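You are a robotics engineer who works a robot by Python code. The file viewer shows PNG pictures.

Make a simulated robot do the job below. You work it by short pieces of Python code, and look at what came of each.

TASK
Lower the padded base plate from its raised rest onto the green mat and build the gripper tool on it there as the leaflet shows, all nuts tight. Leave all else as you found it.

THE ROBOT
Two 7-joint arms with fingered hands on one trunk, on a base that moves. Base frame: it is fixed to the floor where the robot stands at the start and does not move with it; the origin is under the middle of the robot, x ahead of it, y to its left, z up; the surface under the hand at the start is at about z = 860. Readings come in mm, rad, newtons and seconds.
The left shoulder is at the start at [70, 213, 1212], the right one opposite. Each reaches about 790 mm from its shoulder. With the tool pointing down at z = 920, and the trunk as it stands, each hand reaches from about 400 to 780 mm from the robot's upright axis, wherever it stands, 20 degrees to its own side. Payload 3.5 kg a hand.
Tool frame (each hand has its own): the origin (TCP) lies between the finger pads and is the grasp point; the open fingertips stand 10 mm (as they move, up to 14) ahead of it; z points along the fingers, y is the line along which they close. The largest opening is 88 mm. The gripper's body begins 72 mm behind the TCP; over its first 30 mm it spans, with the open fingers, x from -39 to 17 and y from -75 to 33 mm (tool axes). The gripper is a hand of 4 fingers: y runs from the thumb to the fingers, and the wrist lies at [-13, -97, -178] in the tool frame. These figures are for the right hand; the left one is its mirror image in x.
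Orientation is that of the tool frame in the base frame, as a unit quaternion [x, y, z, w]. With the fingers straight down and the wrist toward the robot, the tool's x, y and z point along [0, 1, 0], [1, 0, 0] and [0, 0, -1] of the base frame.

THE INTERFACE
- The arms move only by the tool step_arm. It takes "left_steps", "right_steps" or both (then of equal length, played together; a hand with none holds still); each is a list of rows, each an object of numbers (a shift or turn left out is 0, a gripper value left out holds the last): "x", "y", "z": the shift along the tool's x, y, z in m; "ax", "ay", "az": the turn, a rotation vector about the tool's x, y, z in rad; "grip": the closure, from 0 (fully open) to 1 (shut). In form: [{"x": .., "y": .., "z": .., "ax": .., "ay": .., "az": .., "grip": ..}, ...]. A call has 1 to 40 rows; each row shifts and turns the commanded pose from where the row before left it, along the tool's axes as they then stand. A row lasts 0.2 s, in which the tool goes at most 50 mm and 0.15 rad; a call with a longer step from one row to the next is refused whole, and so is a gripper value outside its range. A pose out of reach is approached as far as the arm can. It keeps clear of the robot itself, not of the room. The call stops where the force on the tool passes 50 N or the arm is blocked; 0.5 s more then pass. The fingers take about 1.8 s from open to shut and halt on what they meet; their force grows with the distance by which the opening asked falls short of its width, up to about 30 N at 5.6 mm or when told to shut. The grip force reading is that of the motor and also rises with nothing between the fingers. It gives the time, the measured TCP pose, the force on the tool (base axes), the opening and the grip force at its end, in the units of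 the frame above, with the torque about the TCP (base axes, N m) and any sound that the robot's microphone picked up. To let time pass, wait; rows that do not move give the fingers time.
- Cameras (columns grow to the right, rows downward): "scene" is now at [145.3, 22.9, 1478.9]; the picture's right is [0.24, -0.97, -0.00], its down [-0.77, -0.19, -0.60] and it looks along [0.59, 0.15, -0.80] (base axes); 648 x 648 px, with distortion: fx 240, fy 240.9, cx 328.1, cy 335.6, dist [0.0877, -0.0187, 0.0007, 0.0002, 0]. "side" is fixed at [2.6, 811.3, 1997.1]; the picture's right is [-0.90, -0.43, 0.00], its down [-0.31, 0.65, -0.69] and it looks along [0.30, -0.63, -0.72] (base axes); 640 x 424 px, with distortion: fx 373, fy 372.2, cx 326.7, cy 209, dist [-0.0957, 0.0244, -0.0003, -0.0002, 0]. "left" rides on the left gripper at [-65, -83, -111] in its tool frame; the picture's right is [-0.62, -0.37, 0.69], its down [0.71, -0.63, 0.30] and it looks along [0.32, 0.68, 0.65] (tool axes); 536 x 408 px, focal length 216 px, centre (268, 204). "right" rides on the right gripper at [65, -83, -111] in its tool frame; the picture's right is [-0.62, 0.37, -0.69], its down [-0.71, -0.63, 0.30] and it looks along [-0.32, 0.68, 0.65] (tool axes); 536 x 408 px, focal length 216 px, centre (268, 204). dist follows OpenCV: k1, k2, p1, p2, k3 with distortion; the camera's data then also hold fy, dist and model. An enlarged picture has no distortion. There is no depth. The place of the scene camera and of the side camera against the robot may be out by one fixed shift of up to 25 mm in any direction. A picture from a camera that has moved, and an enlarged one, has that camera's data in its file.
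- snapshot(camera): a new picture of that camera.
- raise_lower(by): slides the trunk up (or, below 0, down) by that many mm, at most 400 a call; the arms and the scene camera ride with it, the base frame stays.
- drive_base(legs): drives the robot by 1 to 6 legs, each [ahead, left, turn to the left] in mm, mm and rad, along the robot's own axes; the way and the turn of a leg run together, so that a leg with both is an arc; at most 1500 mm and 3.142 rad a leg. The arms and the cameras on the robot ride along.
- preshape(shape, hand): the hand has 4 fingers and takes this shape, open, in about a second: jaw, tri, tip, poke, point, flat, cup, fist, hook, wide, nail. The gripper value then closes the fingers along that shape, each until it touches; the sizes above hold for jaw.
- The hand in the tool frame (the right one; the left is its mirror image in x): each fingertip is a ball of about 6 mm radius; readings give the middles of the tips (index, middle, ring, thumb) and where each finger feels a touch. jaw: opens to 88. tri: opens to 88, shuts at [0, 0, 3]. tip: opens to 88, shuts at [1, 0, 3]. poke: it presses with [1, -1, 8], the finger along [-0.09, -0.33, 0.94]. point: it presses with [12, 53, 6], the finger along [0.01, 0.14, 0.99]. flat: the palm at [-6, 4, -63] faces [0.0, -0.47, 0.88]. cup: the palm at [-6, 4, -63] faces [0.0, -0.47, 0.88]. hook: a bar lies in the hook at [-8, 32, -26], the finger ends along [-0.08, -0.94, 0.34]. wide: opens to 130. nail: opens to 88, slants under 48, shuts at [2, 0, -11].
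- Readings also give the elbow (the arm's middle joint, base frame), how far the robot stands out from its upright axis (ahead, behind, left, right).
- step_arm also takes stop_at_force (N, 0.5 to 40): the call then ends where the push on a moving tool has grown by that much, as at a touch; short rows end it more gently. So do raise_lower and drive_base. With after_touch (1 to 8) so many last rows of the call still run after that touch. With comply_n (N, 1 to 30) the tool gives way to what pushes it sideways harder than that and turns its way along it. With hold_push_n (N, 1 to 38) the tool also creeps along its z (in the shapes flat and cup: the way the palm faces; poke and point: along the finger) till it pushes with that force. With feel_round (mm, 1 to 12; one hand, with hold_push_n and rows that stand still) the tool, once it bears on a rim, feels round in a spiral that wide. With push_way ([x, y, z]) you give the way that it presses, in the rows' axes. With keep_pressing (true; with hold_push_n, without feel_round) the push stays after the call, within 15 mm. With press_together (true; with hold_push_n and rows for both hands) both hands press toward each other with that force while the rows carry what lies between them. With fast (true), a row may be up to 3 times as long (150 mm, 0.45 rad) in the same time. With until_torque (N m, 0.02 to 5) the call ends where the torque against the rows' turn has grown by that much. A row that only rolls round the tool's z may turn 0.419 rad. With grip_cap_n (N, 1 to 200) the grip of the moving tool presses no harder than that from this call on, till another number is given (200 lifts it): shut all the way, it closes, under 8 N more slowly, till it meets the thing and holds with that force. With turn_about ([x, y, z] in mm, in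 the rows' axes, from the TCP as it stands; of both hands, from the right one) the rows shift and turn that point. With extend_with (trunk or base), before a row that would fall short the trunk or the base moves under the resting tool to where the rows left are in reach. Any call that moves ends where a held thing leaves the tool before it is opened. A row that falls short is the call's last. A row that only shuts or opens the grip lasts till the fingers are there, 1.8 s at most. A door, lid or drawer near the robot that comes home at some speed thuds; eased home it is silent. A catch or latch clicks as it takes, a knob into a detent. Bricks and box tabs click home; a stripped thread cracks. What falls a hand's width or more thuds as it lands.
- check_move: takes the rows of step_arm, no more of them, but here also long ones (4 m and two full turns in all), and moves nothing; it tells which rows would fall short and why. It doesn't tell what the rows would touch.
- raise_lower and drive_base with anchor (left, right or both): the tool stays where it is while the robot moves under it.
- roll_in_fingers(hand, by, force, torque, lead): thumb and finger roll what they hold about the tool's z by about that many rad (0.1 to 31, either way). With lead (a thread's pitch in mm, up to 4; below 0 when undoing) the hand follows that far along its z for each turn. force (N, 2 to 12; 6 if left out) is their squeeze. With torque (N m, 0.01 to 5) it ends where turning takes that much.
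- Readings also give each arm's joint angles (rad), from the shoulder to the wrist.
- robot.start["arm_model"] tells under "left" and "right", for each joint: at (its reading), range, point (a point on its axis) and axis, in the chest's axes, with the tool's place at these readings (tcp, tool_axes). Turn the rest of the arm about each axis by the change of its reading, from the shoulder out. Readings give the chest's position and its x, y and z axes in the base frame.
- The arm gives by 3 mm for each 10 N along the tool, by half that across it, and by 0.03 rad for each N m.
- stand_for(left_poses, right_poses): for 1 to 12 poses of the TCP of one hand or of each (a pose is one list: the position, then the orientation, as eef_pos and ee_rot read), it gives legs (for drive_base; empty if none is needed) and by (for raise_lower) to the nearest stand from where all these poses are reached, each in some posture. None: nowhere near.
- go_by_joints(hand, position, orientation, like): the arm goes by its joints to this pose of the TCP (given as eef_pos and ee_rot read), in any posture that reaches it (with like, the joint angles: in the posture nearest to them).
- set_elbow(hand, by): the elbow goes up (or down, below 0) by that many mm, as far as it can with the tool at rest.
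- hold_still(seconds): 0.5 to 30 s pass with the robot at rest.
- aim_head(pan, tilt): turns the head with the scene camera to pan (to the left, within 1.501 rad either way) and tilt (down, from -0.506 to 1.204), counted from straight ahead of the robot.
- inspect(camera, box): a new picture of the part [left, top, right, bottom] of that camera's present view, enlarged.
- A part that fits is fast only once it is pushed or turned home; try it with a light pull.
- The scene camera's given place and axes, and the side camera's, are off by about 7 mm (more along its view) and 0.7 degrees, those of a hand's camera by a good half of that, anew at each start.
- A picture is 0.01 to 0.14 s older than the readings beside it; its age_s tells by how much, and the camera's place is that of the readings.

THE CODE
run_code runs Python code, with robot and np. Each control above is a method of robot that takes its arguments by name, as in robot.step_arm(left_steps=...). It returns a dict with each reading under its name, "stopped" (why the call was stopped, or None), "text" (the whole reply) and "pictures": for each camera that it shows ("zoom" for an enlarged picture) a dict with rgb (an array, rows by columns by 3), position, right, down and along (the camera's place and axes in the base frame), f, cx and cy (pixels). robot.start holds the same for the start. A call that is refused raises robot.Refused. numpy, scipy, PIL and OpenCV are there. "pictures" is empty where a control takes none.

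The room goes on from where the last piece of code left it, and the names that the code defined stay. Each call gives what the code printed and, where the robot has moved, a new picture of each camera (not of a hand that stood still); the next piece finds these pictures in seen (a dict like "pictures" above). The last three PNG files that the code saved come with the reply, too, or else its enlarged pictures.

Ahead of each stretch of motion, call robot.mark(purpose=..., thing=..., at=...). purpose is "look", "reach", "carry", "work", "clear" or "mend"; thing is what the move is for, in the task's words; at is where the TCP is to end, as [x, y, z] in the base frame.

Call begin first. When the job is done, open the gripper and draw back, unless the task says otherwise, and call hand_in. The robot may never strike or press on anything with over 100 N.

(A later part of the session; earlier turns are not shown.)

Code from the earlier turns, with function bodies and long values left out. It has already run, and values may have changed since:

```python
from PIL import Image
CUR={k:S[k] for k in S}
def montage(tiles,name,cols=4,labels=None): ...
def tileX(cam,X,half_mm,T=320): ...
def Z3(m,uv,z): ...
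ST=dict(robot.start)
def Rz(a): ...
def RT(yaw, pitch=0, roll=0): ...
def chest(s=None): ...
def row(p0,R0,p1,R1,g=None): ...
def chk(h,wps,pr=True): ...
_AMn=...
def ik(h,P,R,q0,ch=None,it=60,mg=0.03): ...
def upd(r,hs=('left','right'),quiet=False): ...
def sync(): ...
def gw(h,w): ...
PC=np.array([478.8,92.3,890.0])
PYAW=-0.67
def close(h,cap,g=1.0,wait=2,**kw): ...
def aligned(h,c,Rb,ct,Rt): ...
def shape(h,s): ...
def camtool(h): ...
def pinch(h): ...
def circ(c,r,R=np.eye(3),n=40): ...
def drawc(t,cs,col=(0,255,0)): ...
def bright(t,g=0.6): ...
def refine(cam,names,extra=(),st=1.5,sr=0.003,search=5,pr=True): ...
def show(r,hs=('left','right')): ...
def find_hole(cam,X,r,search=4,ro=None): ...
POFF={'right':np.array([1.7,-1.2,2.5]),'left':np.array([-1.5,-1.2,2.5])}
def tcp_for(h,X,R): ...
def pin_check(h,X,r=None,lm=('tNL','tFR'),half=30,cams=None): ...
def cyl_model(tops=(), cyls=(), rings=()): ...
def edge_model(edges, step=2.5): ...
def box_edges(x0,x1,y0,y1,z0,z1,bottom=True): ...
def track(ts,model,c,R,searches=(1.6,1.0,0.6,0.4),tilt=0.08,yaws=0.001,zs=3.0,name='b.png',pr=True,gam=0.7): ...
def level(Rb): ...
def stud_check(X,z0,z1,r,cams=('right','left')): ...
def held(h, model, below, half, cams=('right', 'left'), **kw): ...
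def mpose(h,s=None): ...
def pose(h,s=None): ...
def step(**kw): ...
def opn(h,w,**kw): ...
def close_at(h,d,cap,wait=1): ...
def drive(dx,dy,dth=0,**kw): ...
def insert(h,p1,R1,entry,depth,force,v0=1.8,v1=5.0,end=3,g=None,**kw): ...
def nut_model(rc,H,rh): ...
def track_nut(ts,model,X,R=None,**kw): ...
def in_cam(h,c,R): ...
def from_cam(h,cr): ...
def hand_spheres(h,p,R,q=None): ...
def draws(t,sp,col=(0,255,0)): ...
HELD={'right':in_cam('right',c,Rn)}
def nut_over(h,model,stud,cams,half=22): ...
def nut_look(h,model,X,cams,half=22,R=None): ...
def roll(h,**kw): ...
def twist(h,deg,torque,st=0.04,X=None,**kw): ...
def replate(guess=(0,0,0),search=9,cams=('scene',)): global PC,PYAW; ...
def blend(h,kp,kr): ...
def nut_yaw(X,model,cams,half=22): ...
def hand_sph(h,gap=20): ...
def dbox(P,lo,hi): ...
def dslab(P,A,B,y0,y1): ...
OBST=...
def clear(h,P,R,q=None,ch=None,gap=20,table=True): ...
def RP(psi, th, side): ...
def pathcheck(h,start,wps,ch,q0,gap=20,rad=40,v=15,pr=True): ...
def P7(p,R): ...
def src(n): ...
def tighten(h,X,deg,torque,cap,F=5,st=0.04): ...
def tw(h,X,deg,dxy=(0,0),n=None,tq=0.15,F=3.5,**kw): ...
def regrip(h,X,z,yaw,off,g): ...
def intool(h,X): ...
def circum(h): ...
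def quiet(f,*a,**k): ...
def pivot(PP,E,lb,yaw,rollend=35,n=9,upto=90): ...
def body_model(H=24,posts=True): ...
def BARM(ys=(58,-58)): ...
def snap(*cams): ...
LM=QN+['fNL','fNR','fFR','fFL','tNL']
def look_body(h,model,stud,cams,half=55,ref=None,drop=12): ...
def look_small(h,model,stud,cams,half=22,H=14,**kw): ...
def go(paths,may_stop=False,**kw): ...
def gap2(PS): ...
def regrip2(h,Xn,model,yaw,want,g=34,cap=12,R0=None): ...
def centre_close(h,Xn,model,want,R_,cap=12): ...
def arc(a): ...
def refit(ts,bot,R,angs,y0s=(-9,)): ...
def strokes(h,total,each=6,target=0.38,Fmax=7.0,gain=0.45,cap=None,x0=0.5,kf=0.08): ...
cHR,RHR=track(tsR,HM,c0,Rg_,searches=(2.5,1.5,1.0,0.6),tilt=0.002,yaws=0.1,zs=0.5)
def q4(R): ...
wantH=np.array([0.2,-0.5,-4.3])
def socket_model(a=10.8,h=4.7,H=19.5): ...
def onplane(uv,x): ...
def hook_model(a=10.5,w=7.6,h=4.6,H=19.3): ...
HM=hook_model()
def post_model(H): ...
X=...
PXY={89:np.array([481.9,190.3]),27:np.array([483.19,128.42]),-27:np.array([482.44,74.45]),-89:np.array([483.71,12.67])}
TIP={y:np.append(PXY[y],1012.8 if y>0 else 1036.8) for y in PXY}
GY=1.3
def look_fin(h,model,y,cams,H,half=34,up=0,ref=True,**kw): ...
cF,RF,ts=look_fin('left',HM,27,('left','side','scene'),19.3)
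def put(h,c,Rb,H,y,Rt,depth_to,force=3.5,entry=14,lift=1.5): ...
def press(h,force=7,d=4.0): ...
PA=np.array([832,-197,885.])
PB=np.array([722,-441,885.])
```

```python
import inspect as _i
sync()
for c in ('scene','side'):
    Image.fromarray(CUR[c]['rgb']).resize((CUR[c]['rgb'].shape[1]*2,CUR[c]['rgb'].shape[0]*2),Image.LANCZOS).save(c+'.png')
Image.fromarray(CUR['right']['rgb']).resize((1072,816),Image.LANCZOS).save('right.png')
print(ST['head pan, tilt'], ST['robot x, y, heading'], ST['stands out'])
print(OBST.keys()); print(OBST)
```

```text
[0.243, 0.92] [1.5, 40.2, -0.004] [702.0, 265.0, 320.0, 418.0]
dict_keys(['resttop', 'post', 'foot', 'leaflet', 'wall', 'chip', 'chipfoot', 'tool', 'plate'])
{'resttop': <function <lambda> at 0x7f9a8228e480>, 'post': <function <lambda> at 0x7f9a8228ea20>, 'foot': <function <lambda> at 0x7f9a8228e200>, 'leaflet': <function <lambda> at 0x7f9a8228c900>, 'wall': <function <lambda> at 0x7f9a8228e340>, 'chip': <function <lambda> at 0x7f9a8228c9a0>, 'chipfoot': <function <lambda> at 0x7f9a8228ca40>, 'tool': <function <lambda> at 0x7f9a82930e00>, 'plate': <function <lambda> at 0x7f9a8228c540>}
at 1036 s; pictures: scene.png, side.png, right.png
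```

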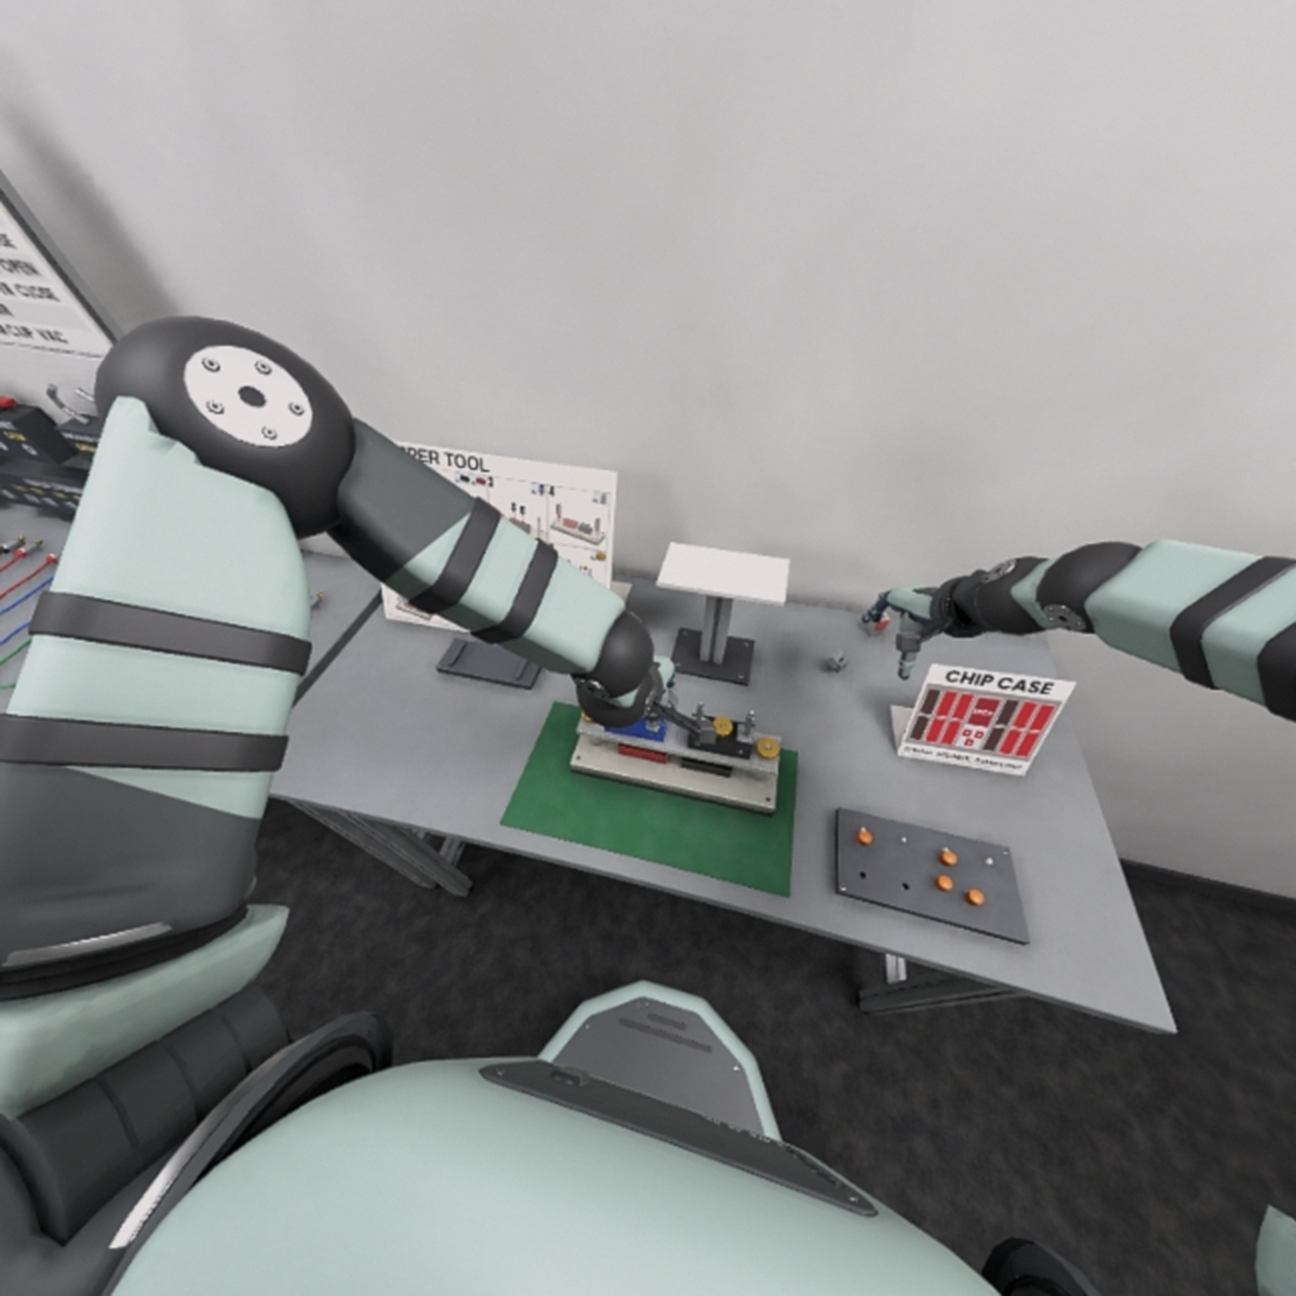

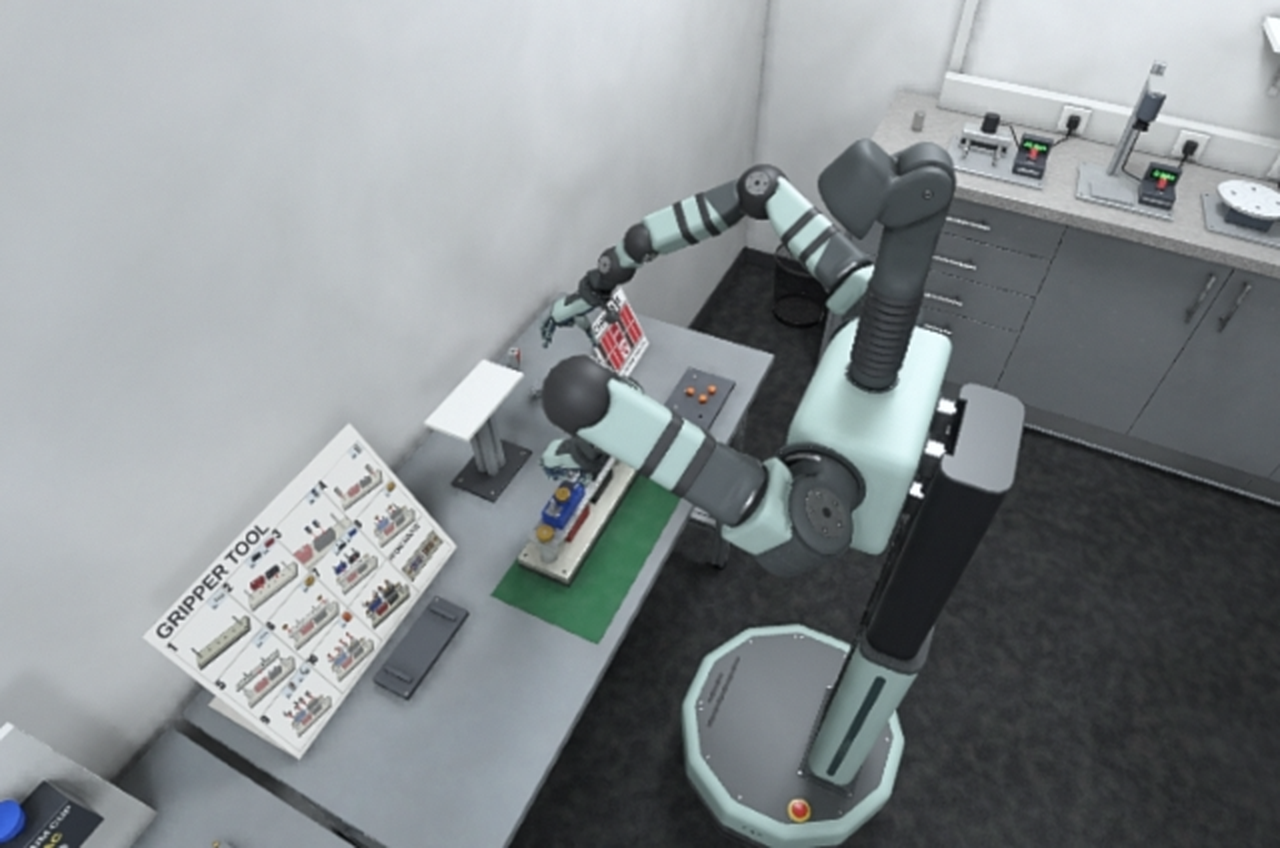

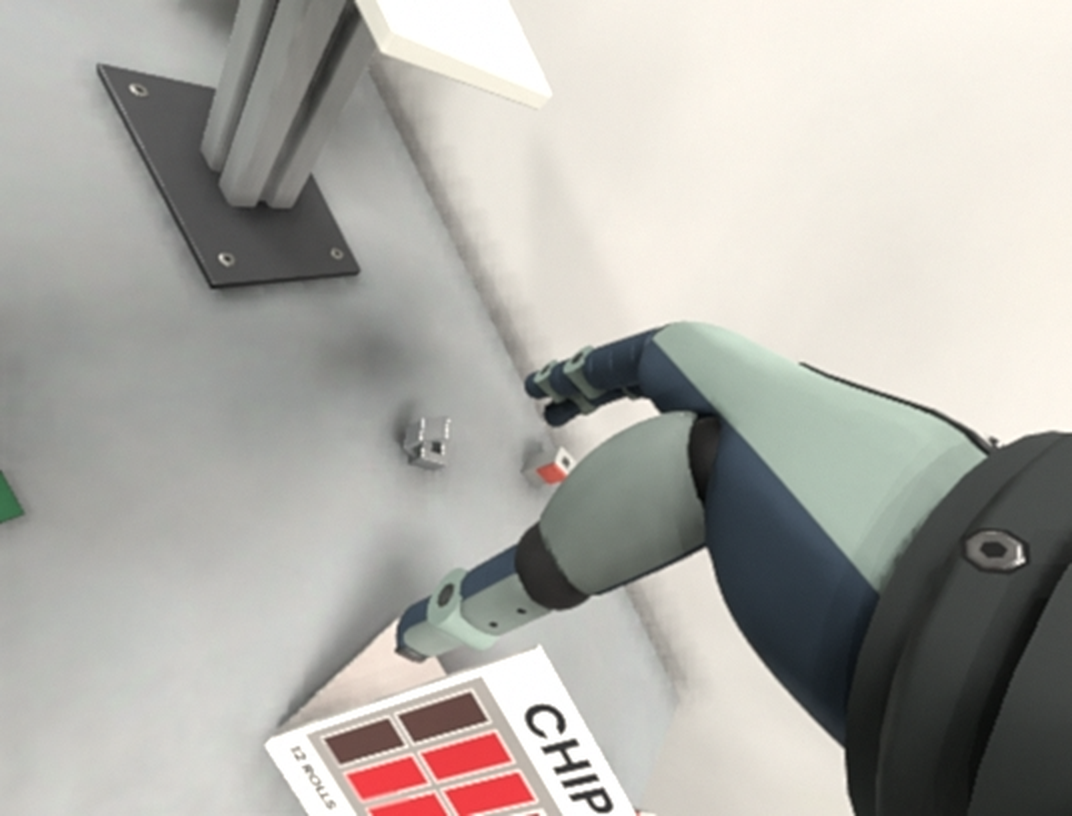

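```python
Rp=RT(50.7); Pp=tcp_for('right',cHR-Rp@wantH,Rp) if False else cHR-Rp@wantH
Rq=RT(GY); Pq=np.append(PXY[89],985.3+19.3)-Rq@wantH
print(Pp,Pq)
L=lambda P,R: list(map(float,P))+list(map(float,q4(R)))
print(robot.stand_for(right_poses=[L(Pp,Rp),L(Pq,Rq),L(Pq+[0,0,40],Rq)])['text'])
print(robot.stand_for(right_poses=[L(Pp,Rp)])['text'])
print(robot.stand_for(right_poses=[L(Pq,Rq),L(Pq+[0,0,40],Rq)])['text'])
ch0=chest(); q0=np.array(ST['right_joint angles']); print(ch0[0],q0,_AMn['right']['rng'].round(2).tolist())
for bx,by,dz in [(0,40,0),(0,90,0),(40,90,0),(60,100,0),(60,140,0),(80,140,0),(100,140,0),(60,100,-80),(100,40,0),(100,100,0)]:
    ch=(ch0[0]+[bx-1.5,by-40.2,dz],ch0[1])
    qa,e1,a1=ik('right',Pp,Rp,q0,ch,it=200); qb,e2,a2=ik('right',Pq+[0,0,35],Rq,qa,ch,it=200)
    print(bx,by,dz,'pick %.1f %.1f'%(e1,a1),qa.round(2),'place %.1f %.1f'%(e2,a2),qb.round(2))
```

```text
[ 729.84 -132.13  875.92] [ 482.4   190.11 1000.3 ]
legs: [[150.0, 75.0, 0.0], [0.0, 0.0, 0.262]]
by: 0.0
legs: [[150.0, 0.0, 0.0]]
by: -100.0
legs: [[75.0, 150.0, 0.0]]
by: 0.0
[   7.2   42.3 1265.7] [ 2.01  0.5   0.69  1.41  0.41 -0.11 -0.9 ] [[-1.15, 2.97], [-0.4, 2.57], [-2.57, 2.57], [0.03, 2.51], [-1.47, 1.47], [-2.01, 2.01], [-3.0, 3.0]]
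0 40 0 pick 46.8 2.6 [ 1.37  0.18  0.7   0.36  0.   -0.71 -1.28] place 0.0 0.0 [ 1.86 -0.37  1.27  1.28  1.3   0.27  0.08]
0 90 0 pick 51.7 2.7 [ 1.36  0.26  0.73  0.36  0.   -0.76 -1.36] place 0.0 0.0 [ 1.94 -0.22  1.2   1.54  1.24  0.26  0.18]
40 90 0 pick 18.7 0.9 [ 1.35  0.27  0.72  0.36  0.   -0.78 -1.38] place 0.0 0.0 [ 1.98 -0.24  1.23  1.69  1.3   0.27  0.35]
60 100 0 pick 1.6 0.4 [ 1.27  0.24  0.74  0.19  0.   -0.88 -1.4 ] place 1.6 0.6 [ 0.68 -0.07  2.11  1.92  0.    1.98 -2.13]
60 140 0 pick 11.3 0.5 [ 1.33  0.37  0.75  0.36  0.01 -0.84 -1.46] place 0.0 0.0 [ 2.04 -0.12  1.2   1.96  1.3   0.3   0.48]
80 140 0 pick 0.0 0.0 [ 1.38  0.41  0.66  0.49 -0.09 -0.78 -1.38] place 0.0 0.0 [ 2.16 -0.19  1.13  2.04  1.2   0.25  0.61]
100 140 0 pick 0.0 0.0 [ 1.49  0.51  0.61  0.77 -0.09 -0.63 -1.41] place 0.0 0.0 [ 2.18 -0.23  1.16  2.1   1.22  0.24  0.7 ]
60 100 -80 pick 0.0 0.0 [ 1.63  0.4   0.63  0.73  0.04 -0.72 -1.35] place 0.0 0.0 [ 2.36 -0.22  1.21  1.85  1.15 -0.02  0.45]
100 40 0 pick 0.0 0.0 [ 1.56  0.38  0.63  0.95 -0.01 -0.42 -1.33] place 6.0 2.9 [ 1.93 -0.37  1.36  1.69  1.44  0.28  0.47]
100 100 0 pick 0.0 0.0 [ 1.53  0.46  0.61  0.87 -0.05 -0.54 -1.38] place 0.0 0.0 [ 2.11 -0.31  1.23  1.94  1.3   0.21  0.65]
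at 1036 s; pictures: scene, side
```

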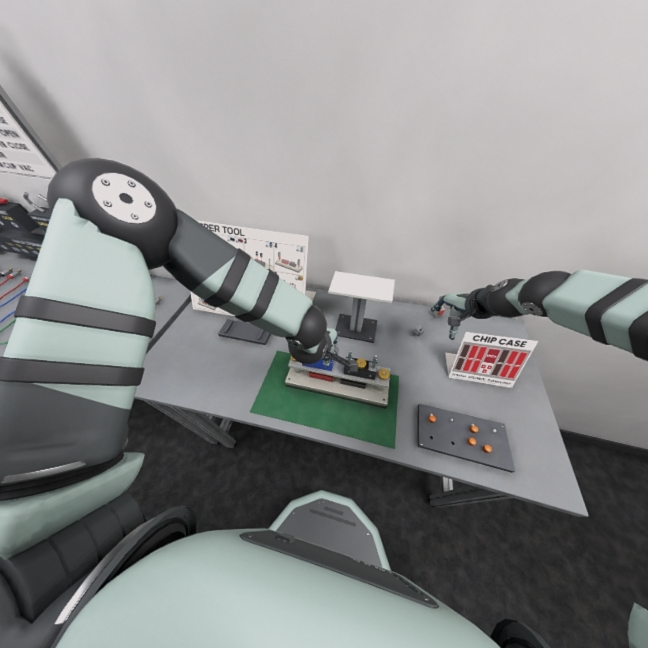

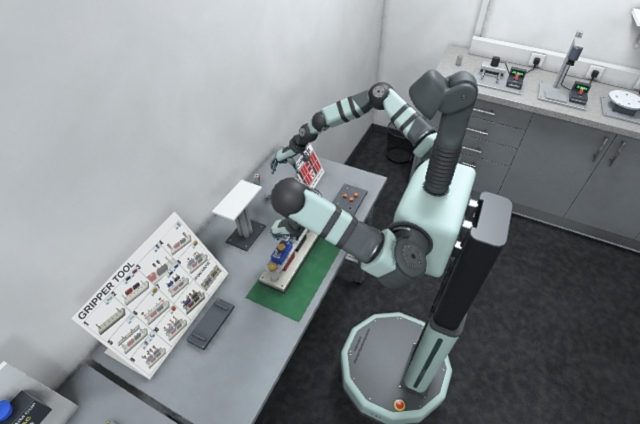

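```python
p,R=pose('left')
PL=np.array([375,240,1078.])
wl=[(p+[0,0,72],R,None,18),(PL,RT(-62),None)]
pathcheck('left',(p,R),wl,chest(),ST['left_joint angles'],gap=19)
robot.mark(purpose='clear',thing='hook finger',at=PL.tolist())
go({'left':wl},v=26,w=0.11)
snap('scene','side'); refine('scene',LM); refine('side',LM,st=3)
X=np.append(PXY[27],1005)
montage([bright(tileX(c,X,50,420),0.75) for c in ('scene','side','left')],'a.png',cols=3)
```

```text
Traceback (most recent call last):
  File "code208", line 4, in <module>
    pathcheck('left',(p,R),wl,chest(),ST['left_joint angles'],gap=19)
    ~~~~~~~~~^^^^^^^^^^^^^^^^^^^^^^^^^^^^^^^^^^^^^^^^^^^^^^^^^^^^^^^^
  File "code86", line 7, in pathcheck
    for k,vv in clear(h,P,R,q,ch,gap).items():
                ~~~~~^^^^^^^^^^^^^^^^
  File "code85", line 21, in clear
    out={k:(f(W)-r) for k,f in OBST.items()}
            ~^^^
  File "code85", line 16, in <lambda>
    'tool':lambda P:dbox(P,PL(-138,0,-30),PL(138,105,30)),'plate':lambda P:dbox(P,PL(-151,-30,-53),PL(151,0,53))}
                                                                                  ~~^^^^^^^^^^^^^^
TypeError: 'numpy.ndarray' object is not callable
at 1036 s; pictures: none, as the robot has not moved
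```

```python
def PL(y,z=0,x=0): return PC+Rz(PYAW)@np.array([x,y,z],float)
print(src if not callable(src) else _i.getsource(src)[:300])
p,R=pose('left')
PARK=np.array([375,240,1078.])
wl=[(p+[0,0,72],R,None,18),(PARK,RT(-62),None)]
pathcheck('left',(p,R),wl,chest(),ST['left_joint angles'],gap=19)
robot.mark(purpose='clear',thing='hook finger',at=PARK.tolist())
go({'left':wl},v=26,w=0.11)
snap('scene','side'); refine('scene',LM); refine('side',LM,st=3)
X=np.append(PXY[27],1005)
montage([bright(tileX(c,X,50,420),0.75) for c in ('scene','side','left')],'a.png',cols=3)
```

```text
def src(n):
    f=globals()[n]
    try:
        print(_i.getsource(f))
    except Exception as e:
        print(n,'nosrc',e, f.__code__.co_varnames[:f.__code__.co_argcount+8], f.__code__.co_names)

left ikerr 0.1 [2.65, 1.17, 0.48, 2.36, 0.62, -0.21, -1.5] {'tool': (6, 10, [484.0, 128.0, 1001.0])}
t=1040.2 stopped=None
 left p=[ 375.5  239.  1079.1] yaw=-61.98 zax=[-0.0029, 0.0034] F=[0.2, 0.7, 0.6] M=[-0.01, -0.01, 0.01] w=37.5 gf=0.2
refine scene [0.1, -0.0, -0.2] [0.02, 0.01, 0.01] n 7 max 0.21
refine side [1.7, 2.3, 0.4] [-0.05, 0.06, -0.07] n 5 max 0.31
at 1040 s; pictures: scene, left, side, a.png
```

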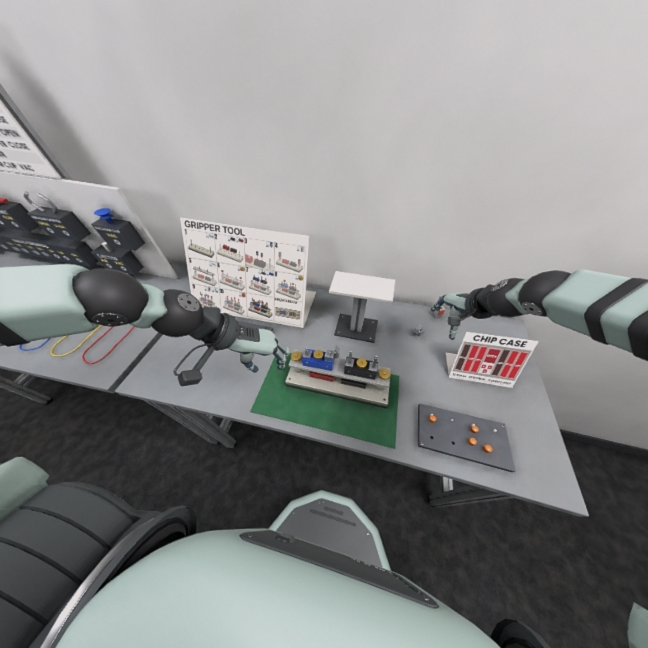

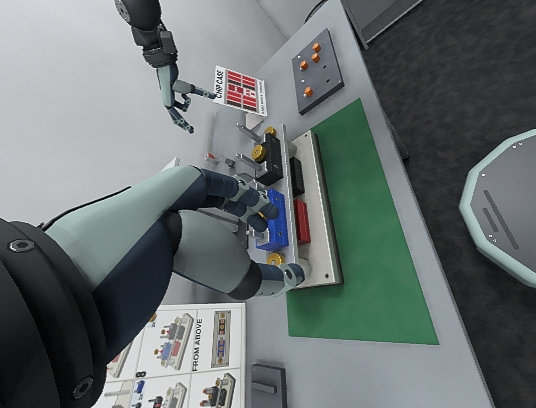

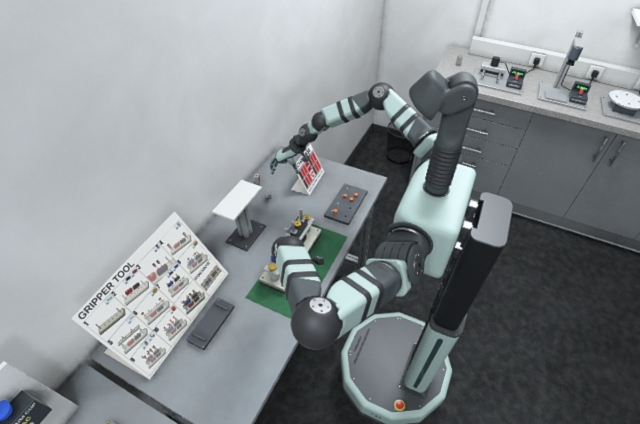

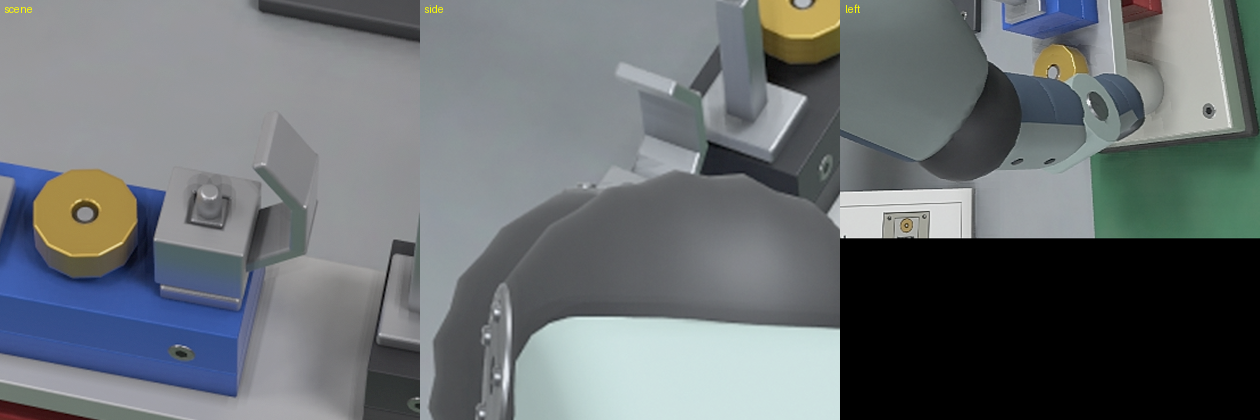

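```python
robot.mark(purpose='reach',thing='second hook finger',at=Pp.tolist())
drive(98,98,anchor='right')
print(ST['right_joint angles'], ST['left_joint angles'])
sync()
refine('scene',LM); refine('right',LM); refine('side',LM,st=3)
ts=[tileX(c,cHR+[0,0,5],36,420) for c in ('scene','right','side')]
c_,R_=track(ts,HM,cHR,RHR,searches=(2.5,1.6,1.0,0.6,0.4),tilt=0.01,yaws=0.05,zs=1)
print(pose('right'), mpose('right'))
```

```text
t=1043.5 stopped=None
 left p=[ 474.8  337.7 1079.2] yaw=-61.98 zax=[-0.0024, 0.0015] F=[0.0, 0.0, -0.4] M=[0.04, 0.03, 0.0] w=37.5 gf=0.2
 right p=[ 639.7 -150.3 1027.9] yaw=21.86 zax=[-0.0017, 0.0011] F=[0.5, 0.6, -0.7] M=[0.04, 0.02, 0.03] w=82.7 gf=0.1
base [101.6, 140.5, -0.002] trunk [-829.0, 11.0]
[2.281, 0.909, 0.478, 1.817, 0.4, -0.014, -1.103] [2.667, 1.147, 0.466, 2.361, 0.607, -0.218, -1.478]
refine scene [0.2, -0.2, -0.2] [0.01, -0.01, 0.02] n 7 max 0.22
refine right [-1.8, -0.2, 1.0] [0.03, 0.02, 0.0] n 3 max 0.07
refine side [1.1, 1.9, 0.2] [-0.04, 0.04, -0.05] n 5 max 0.3
track c [730.03, -133.06, 879.07] axis [0.0039, 0.0033] yaw 49.29 inl 244 / 314 med 0.14
(array([ 639.7, -150.3, 1027.9]), array([[-0.37,  0.93, -0.  ],
       [ 0.93,  0.37,  0.  ],
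       [ 0.  ,  0.  , -1.  ]])) (array([ 639.7, -150.3, 1027.9]), array([[-0.37,  0.93, -0.  ],
       [ 0.93,  0.37,  0.  ],
       [ 0.  , -0.  , -1.  ]]))
at 1043 s; pictures: scene, left, side, b.png
```

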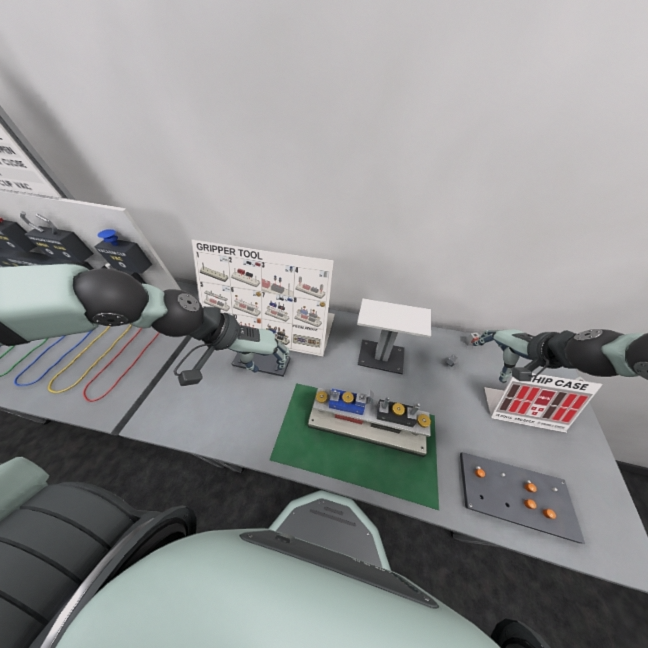

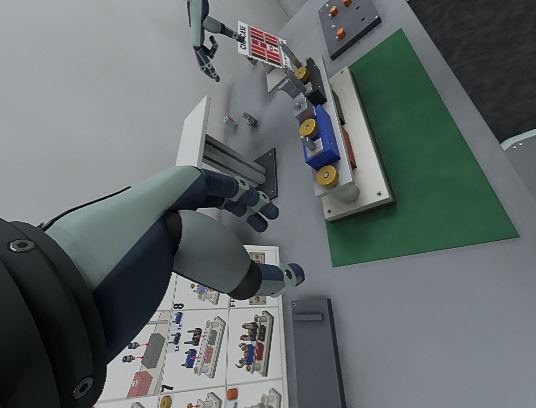

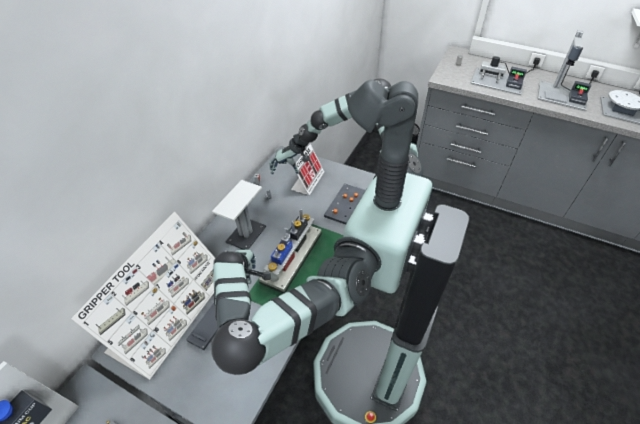

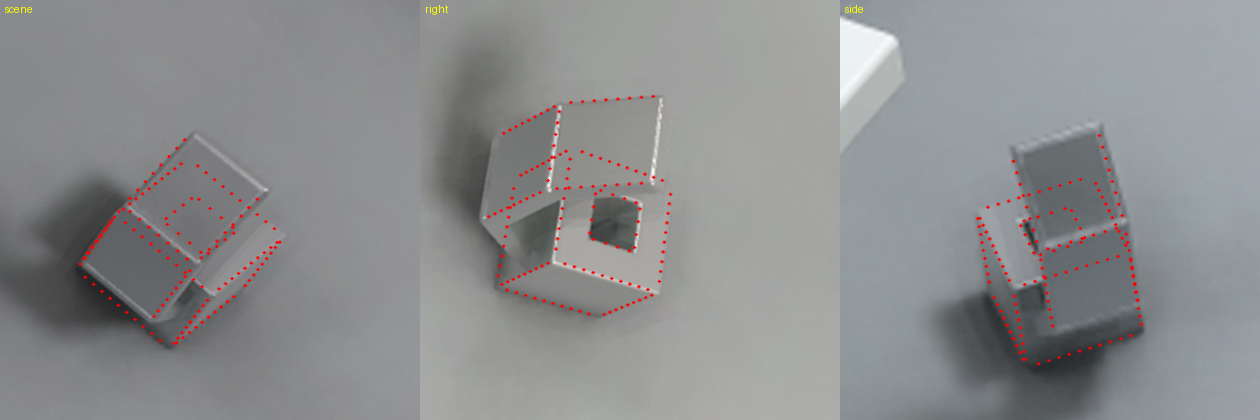

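```python
cHR=np.array([729.8,-132.8,879.9]); RHR=Rz(50)
Rp=RT(50); Pp=tcp_for('right',cHR-Rp@wantH,Rp)+Rp@POFF['right']
print(Pp)
wr=[(Pp+[-4,-1,85],Rp,gw('right',42),25),(Pp+[0,0,26],Rp,gw('right',38))]
pathcheck('right',pose('right'),wr+[(Pp,Rp)],chest(),ST['right_joint angles'],gap=22)
chk('right',wr+[(Pp,Rp)])
go({'right':wr},v=28,w=0.1)
snap('scene','right'); refine('scene',LM); 
ts=[tileX(c,cHR+[0,0,5],36,420) for c in ('scene','right')]
c_,R_=track(ts,HM,cHR,RHR,searches=(2.5,1.6,1.0,0.6,0.4),tilt=0.01,yaws=0.05,zs=0.5)
ts=[tileX('right',cHR+[0,0,5],36,420)]
c1,R1=track(ts,HM,cHR,RHR,searches=(2.5,1.6,1.0,0.6,0.4),tilt=0.005,yaws=0.05,zs=0.3,name='c.png')
print('in tool',intool('right',c_),intool('right',c1),ST['right_fingertips'])
```

```text
[ 730.27 -132.55  875.6 ]
right ikerr 0.0 [1.49, 0.51, 0.64, 0.78, -0.05, -0.62, -1.43] {'chip': (22, 0, [730.0, -133.0, 876.0]), 'table': (21, 11, [730.0, -133.0, 876.0])}
right every row is in reach
right fingertips at the last pose, as now bent (base frame): [[757.0, -90.0, 873.0], [769.0, -100.0, 872.0], [743.0, -150.0, 921.0], [699.0, -171.0, 874.0]]
t=1046.0 stopped=None
 right p=[ 731.6 -132.6  901.8] yaw=49.87 zax=[0.0039, 0.005] F=[0.0, 0.0, -0.2] M=[0.02, -0.01, 0.0] w=38.3 gf=0.1
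refine scene [0.1, -0.1, -0.2] [0.0, -0.02, 0.02] n 7 max 0.2
track c [730.08, -132.22, 881.14] axis [-0.0192, 0.0154] yaw 53.50 inl 116 / 139 med 0.14
track c [729.01, -132.75, 883.06] axis [0.0008, 0.0021] yaw 52.81 inl 56 / 69 med 0.13
in tool [-0.67 -3.45 19.34] [-0.19 -4.53 17.42] [[6.5, 23.2, 3.0], [-6.9, 25.2, 3.2], [-20.8, -5.9, -47.4], [-0.1, -24.7, 2.9]]
at 1046 s; pictures: scene, right, side, b.png, c.png
```

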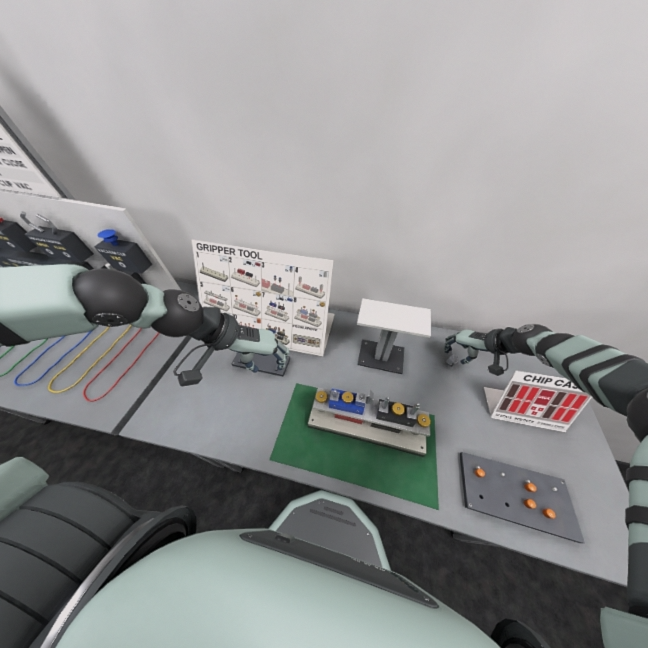

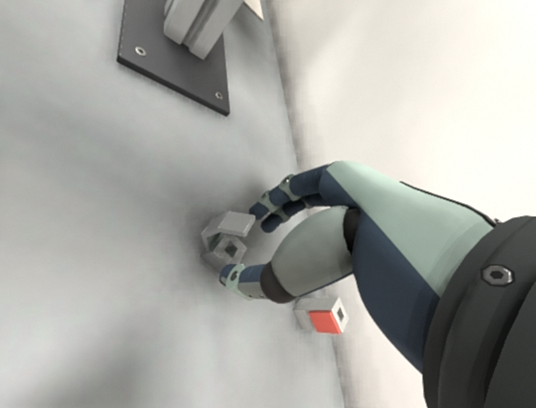

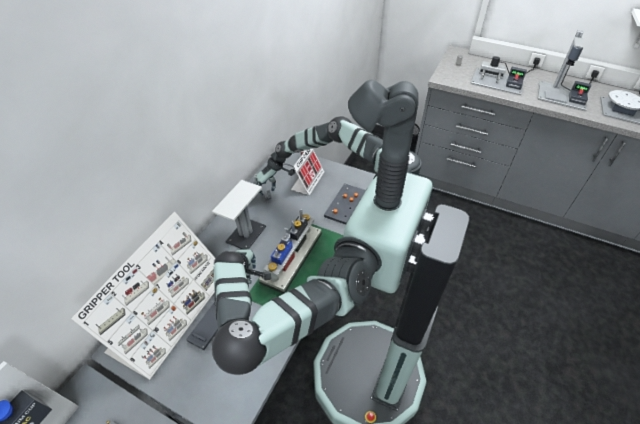

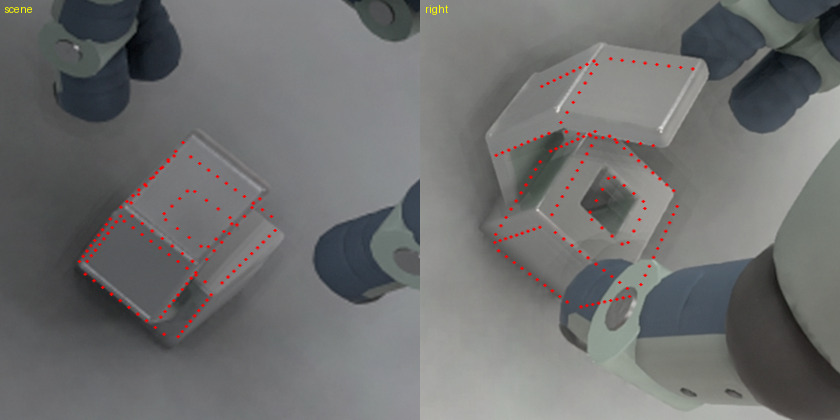

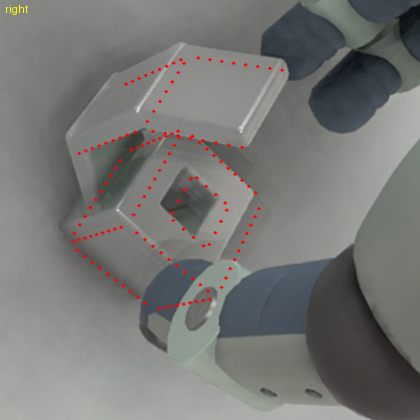

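```python
ts=[tileX('right',cHR+[0,0,5],36,420)]
montage(ts,'a.png',cols=1)
c0=Z3('a.png',(184,201),879.9); print(c0)
c1,R1=track(ts,HM,c0,RHR,searches=(1.6,1.0,0.6,0.4),tilt=0.01,yaws=0.05,zs=2,name='c.png')
print('in tool',intool('right',c1), pinch('right'), pose('right')[0])
ts=[tileX('scene',cHR+[0,0,5],36,420)]
c2,R2=track(ts,HM,cHR,RHR,searches=(1.6,1.0,0.6,0.4),tilt=0.005,yaws=0.05,zs=0.2,name='b.png')
```

```text
[ 728.05 -130.35  879.9 ]
track c [729.11, -130.24, 880.38] axis [-0.0076, -0.0012] yaw 49.17 inl 104 / 117 med 0.08
in tool [ 1.34 -2.55 20.1 ] [ 730.19 -129.03  897.79] [ 730.94 -132.57  901.7 ]
track c [730.16, -133.39, 879.92] axis [-0.0162, 0.0129] yaw 48.62 inl 88 / 103 med 0.09
at 1046 s; pictures: a.png, c.png, b.png
```

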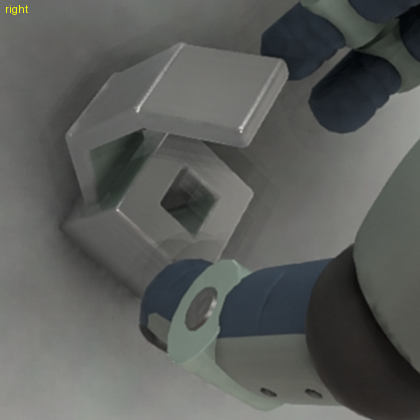

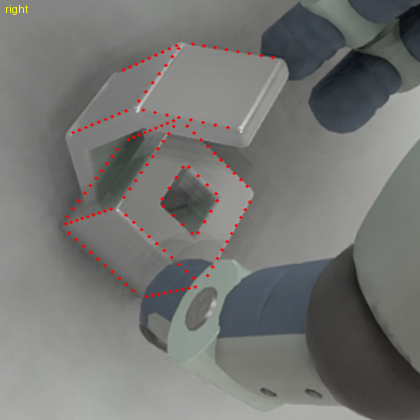

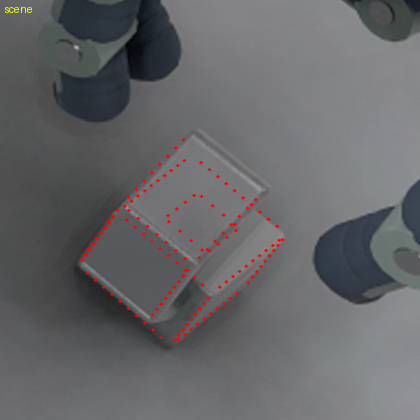

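```python
p,R=pose('right')
d=R@(intool('right',c1)-wantH); Rg=RT(49.3); Pg=p+d; print(d,Pg)
go({'right':[(p+[d[0],d[1],-7],Rg,None,4),(Pg+[0,0,1.0],Rg,None)]},v=9,w=0.05,acc=2,stop_at_force=5)
close_at('right',(0,0,-1.0),12,wait=1)
print(ST['right_fingertips'],ST.get('right_touch'))
snap('right')
ts=[tileX('right',c1+[0,0,5],36,420)]
c1b,R1b=track(ts,HM,c1,R1,searches=(2.5,1.6,1.0,0.6,0.4),tilt=0.02,yaws=0.05,zs=2,name='c.png')
print('in tool',intool('right',c1b)); HELD['right']=in_cam('right',c1b,R1b)
```

```text
[ -2.16  -0.8  -24.41] [ 728.77 -133.37  877.29]
t=1047.6 stopped=None
 right p=[ 728.  -132.6  877.9] yaw=49.40 zax=[-0.0063, 0.0002] F=[0.0, -0.2, -0.2] M=[-0.01, 0.02, -0.04] w=38.3 gf=0.1
t=1049.7 stopped=None
 right p=[ 728.9 -132.4  877.3] yaw=49.40 zax=[-0.0063, 0.0002] F=[0.6, -0.3, 0.5] M=[0.02, 0.03, -0.02] w=19.5 gf=11.8
  [right_mean force] [-0.14, -0.38, 0.25]
  [right_touch] [[7.2, 10.8, 2.8], [-8.1, 10.4, 3.4], None, [0.7, -11.4, 1.6]]
[[6.9, 13.8, 2.8], [-7.7, 15.2, 3.1], [-21.4, -6.7, -51.6], [0.2, -15.0, 2.0]] [[7.2, 10.8, 2.8], [-8.1, 10.4, 3.4], None, [0.7, -11.4, 1.6]]
track c [726.34, -130.9, 881.72] axis [-0.001, -0.005] yaw 48.74 inl 97 / 113 med 0.12
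in tool [ 1.25 -1.69 -5.41]
at 1050 s; pictures: scene, right, side, c.png
```

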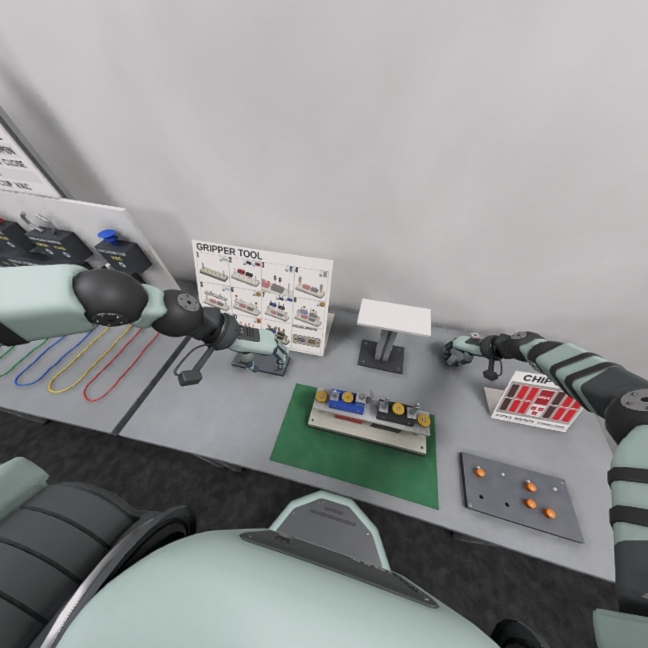

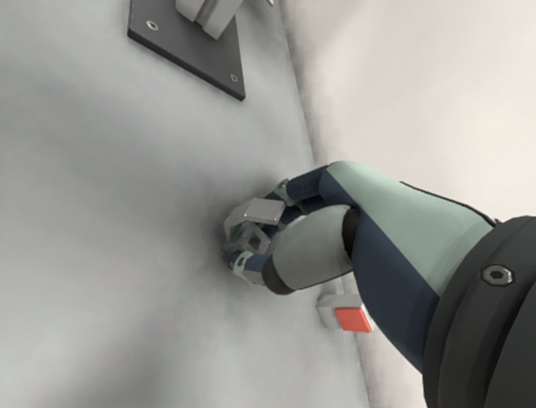

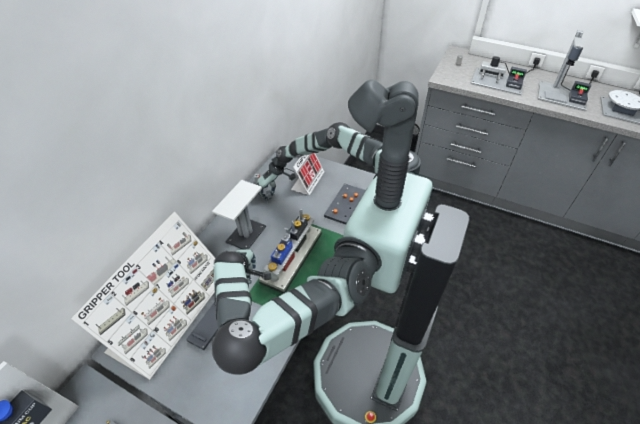

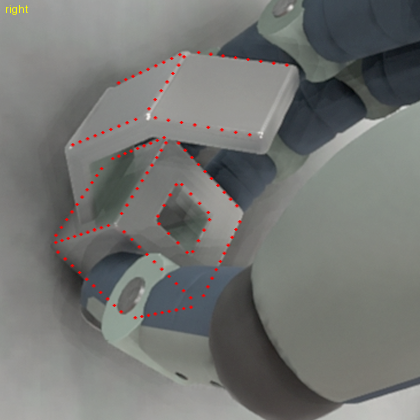

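```python
TA_right=tileX('right',[832,-197,885],40,420)
p,R=pose('right'); off=np.array([1.0,-1.3,-4.8])
Rq=RT(GY+0.4); Pq=np.append(PXY[89],TIP[89][2]+6+19.3)-Rq@off
wr=[(p+[0,0,50],R,None,30),(np.array([650,-112,1050.]),RT(38),None,60),(np.array([540,-10,1085.]),RT(18),None,60),(np.array([490,150,1085.]),RT(4),None,30),(Pq+[0,0,30],Rq,None,15),(Pq,Rq,None)]
pathcheck('right',(p,R),wr,chest(),ST['right_joint angles'],gap=15)
PS=go({'right':wr},v=34,w=0.1,dry=True)
print('gap',gap2({'right':PS['right'],'left':[pose('left')]*len(PS['right'])}))
chk('right',wr+[(Pq-[0,0,34],Rq)])
```

```text
right ikerr 0.0 [2.4, -0.35, 1.0, 2.12, 0.91, 0.17, 0.76] {'chip': (25, 0, [729.0, -133.0, 880.0]), 'table': (25, 11, [729.0, -133.0, 880.0]), 'tool': (14, 10, [483.0, 189.0, 1033.0])}
21 every row is in reach
right fingertips at the last pose, as now bent (base frame): [[497.0, 197.0, 1029.0], [498.0, 182.0, 1029.0], [477.0, 168.0, 1084.0], [468.0, 189.0, 1030.0]]
gap 77.44494845770782
right every row is in reach
right fingertips at the last pose, as now bent (base frame): [[497.0, 197.0, 995.0], [498.0, 182.0, 995.0], [477.0, 168.0, 1050.0], [468.0, 189.0, 996.0]]
at 1050 s; pictures: scene, side, 3715_zoom.png
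```

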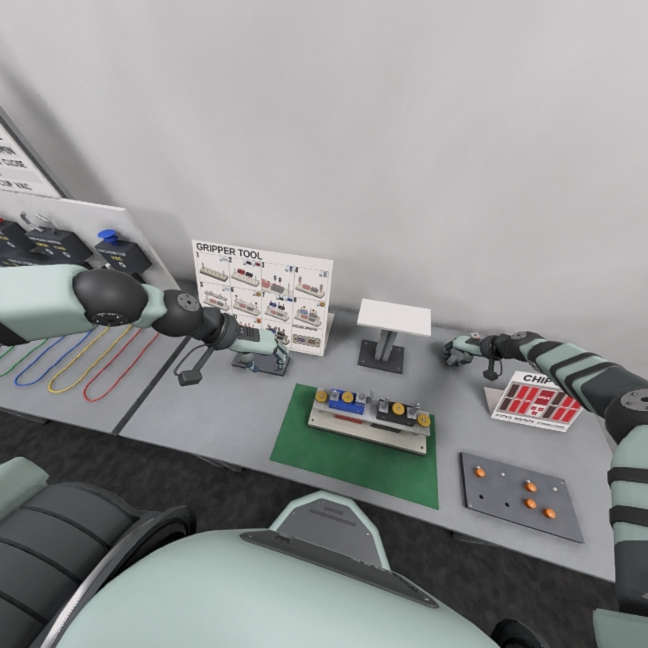

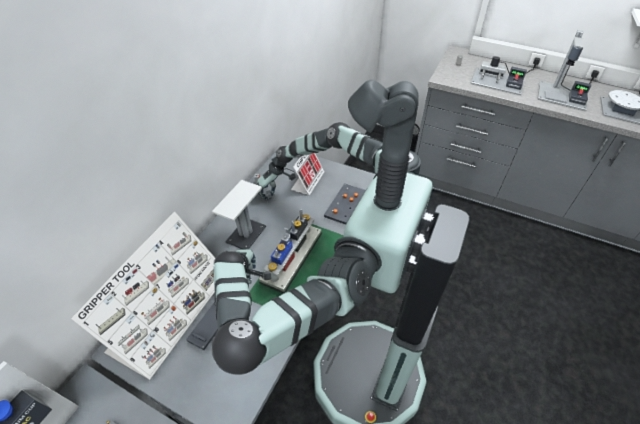

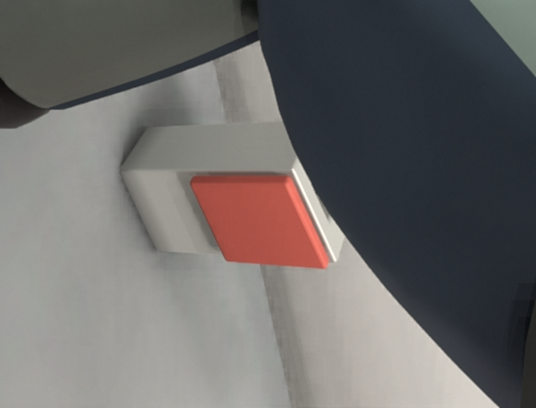

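```python
robot.mark(purpose='carry',thing='second hook finger',at=(Pq-[0,0,33]).tolist())
go({'right':wr},v=34,w=0.1)
c,Rb,ts=look_fin('right',HM,89,('right','left','side'),19.3,half=38,up=0)
print(ST['right_joint angles'])
```

```text
t=1055.4 stopped=None
 right p=[ 483.7  188.6 1032.1] yaw=1.78 zax=[0.0, 0.0] F=[0.9, -0.4, -1.8] M=[0.0, 0.03, -0.05] w=19.3 gf=11.6
  [right_touch] [[6.9, 10.7, 2.6], [-8.4, 12.0, 3.6], None, [-0.3, -11.5, 2.5]]
refine right [-0.8, -1.1, 0.6] [0.05, -0.02, 0.15] n 4 max 0.09
refine left [-0.3, 0.6, 0.2] [0.12, 0.03, -0.03] n 6 max 0.18
refine side [1.3, 1.8, 0.6] [-0.03, 0.05, -0.05] n 5 max 0.27
from hand [ 482.29  190.54 1037.64]
track c [482.83, 190.32, 1036.99] axis [0.0107, 0.0181] yaw 2.16 inl 253 / 324 med 0.14
bottom [ 482.62  189.97 1017.7 ] off [ 0.72 -0.33  4.9 ]
[2.213, -0.237, 1.127, 2.112, 1.173, 0.243, 0.707]
at 1055 s; pictures: scene, right, side, b.png
```

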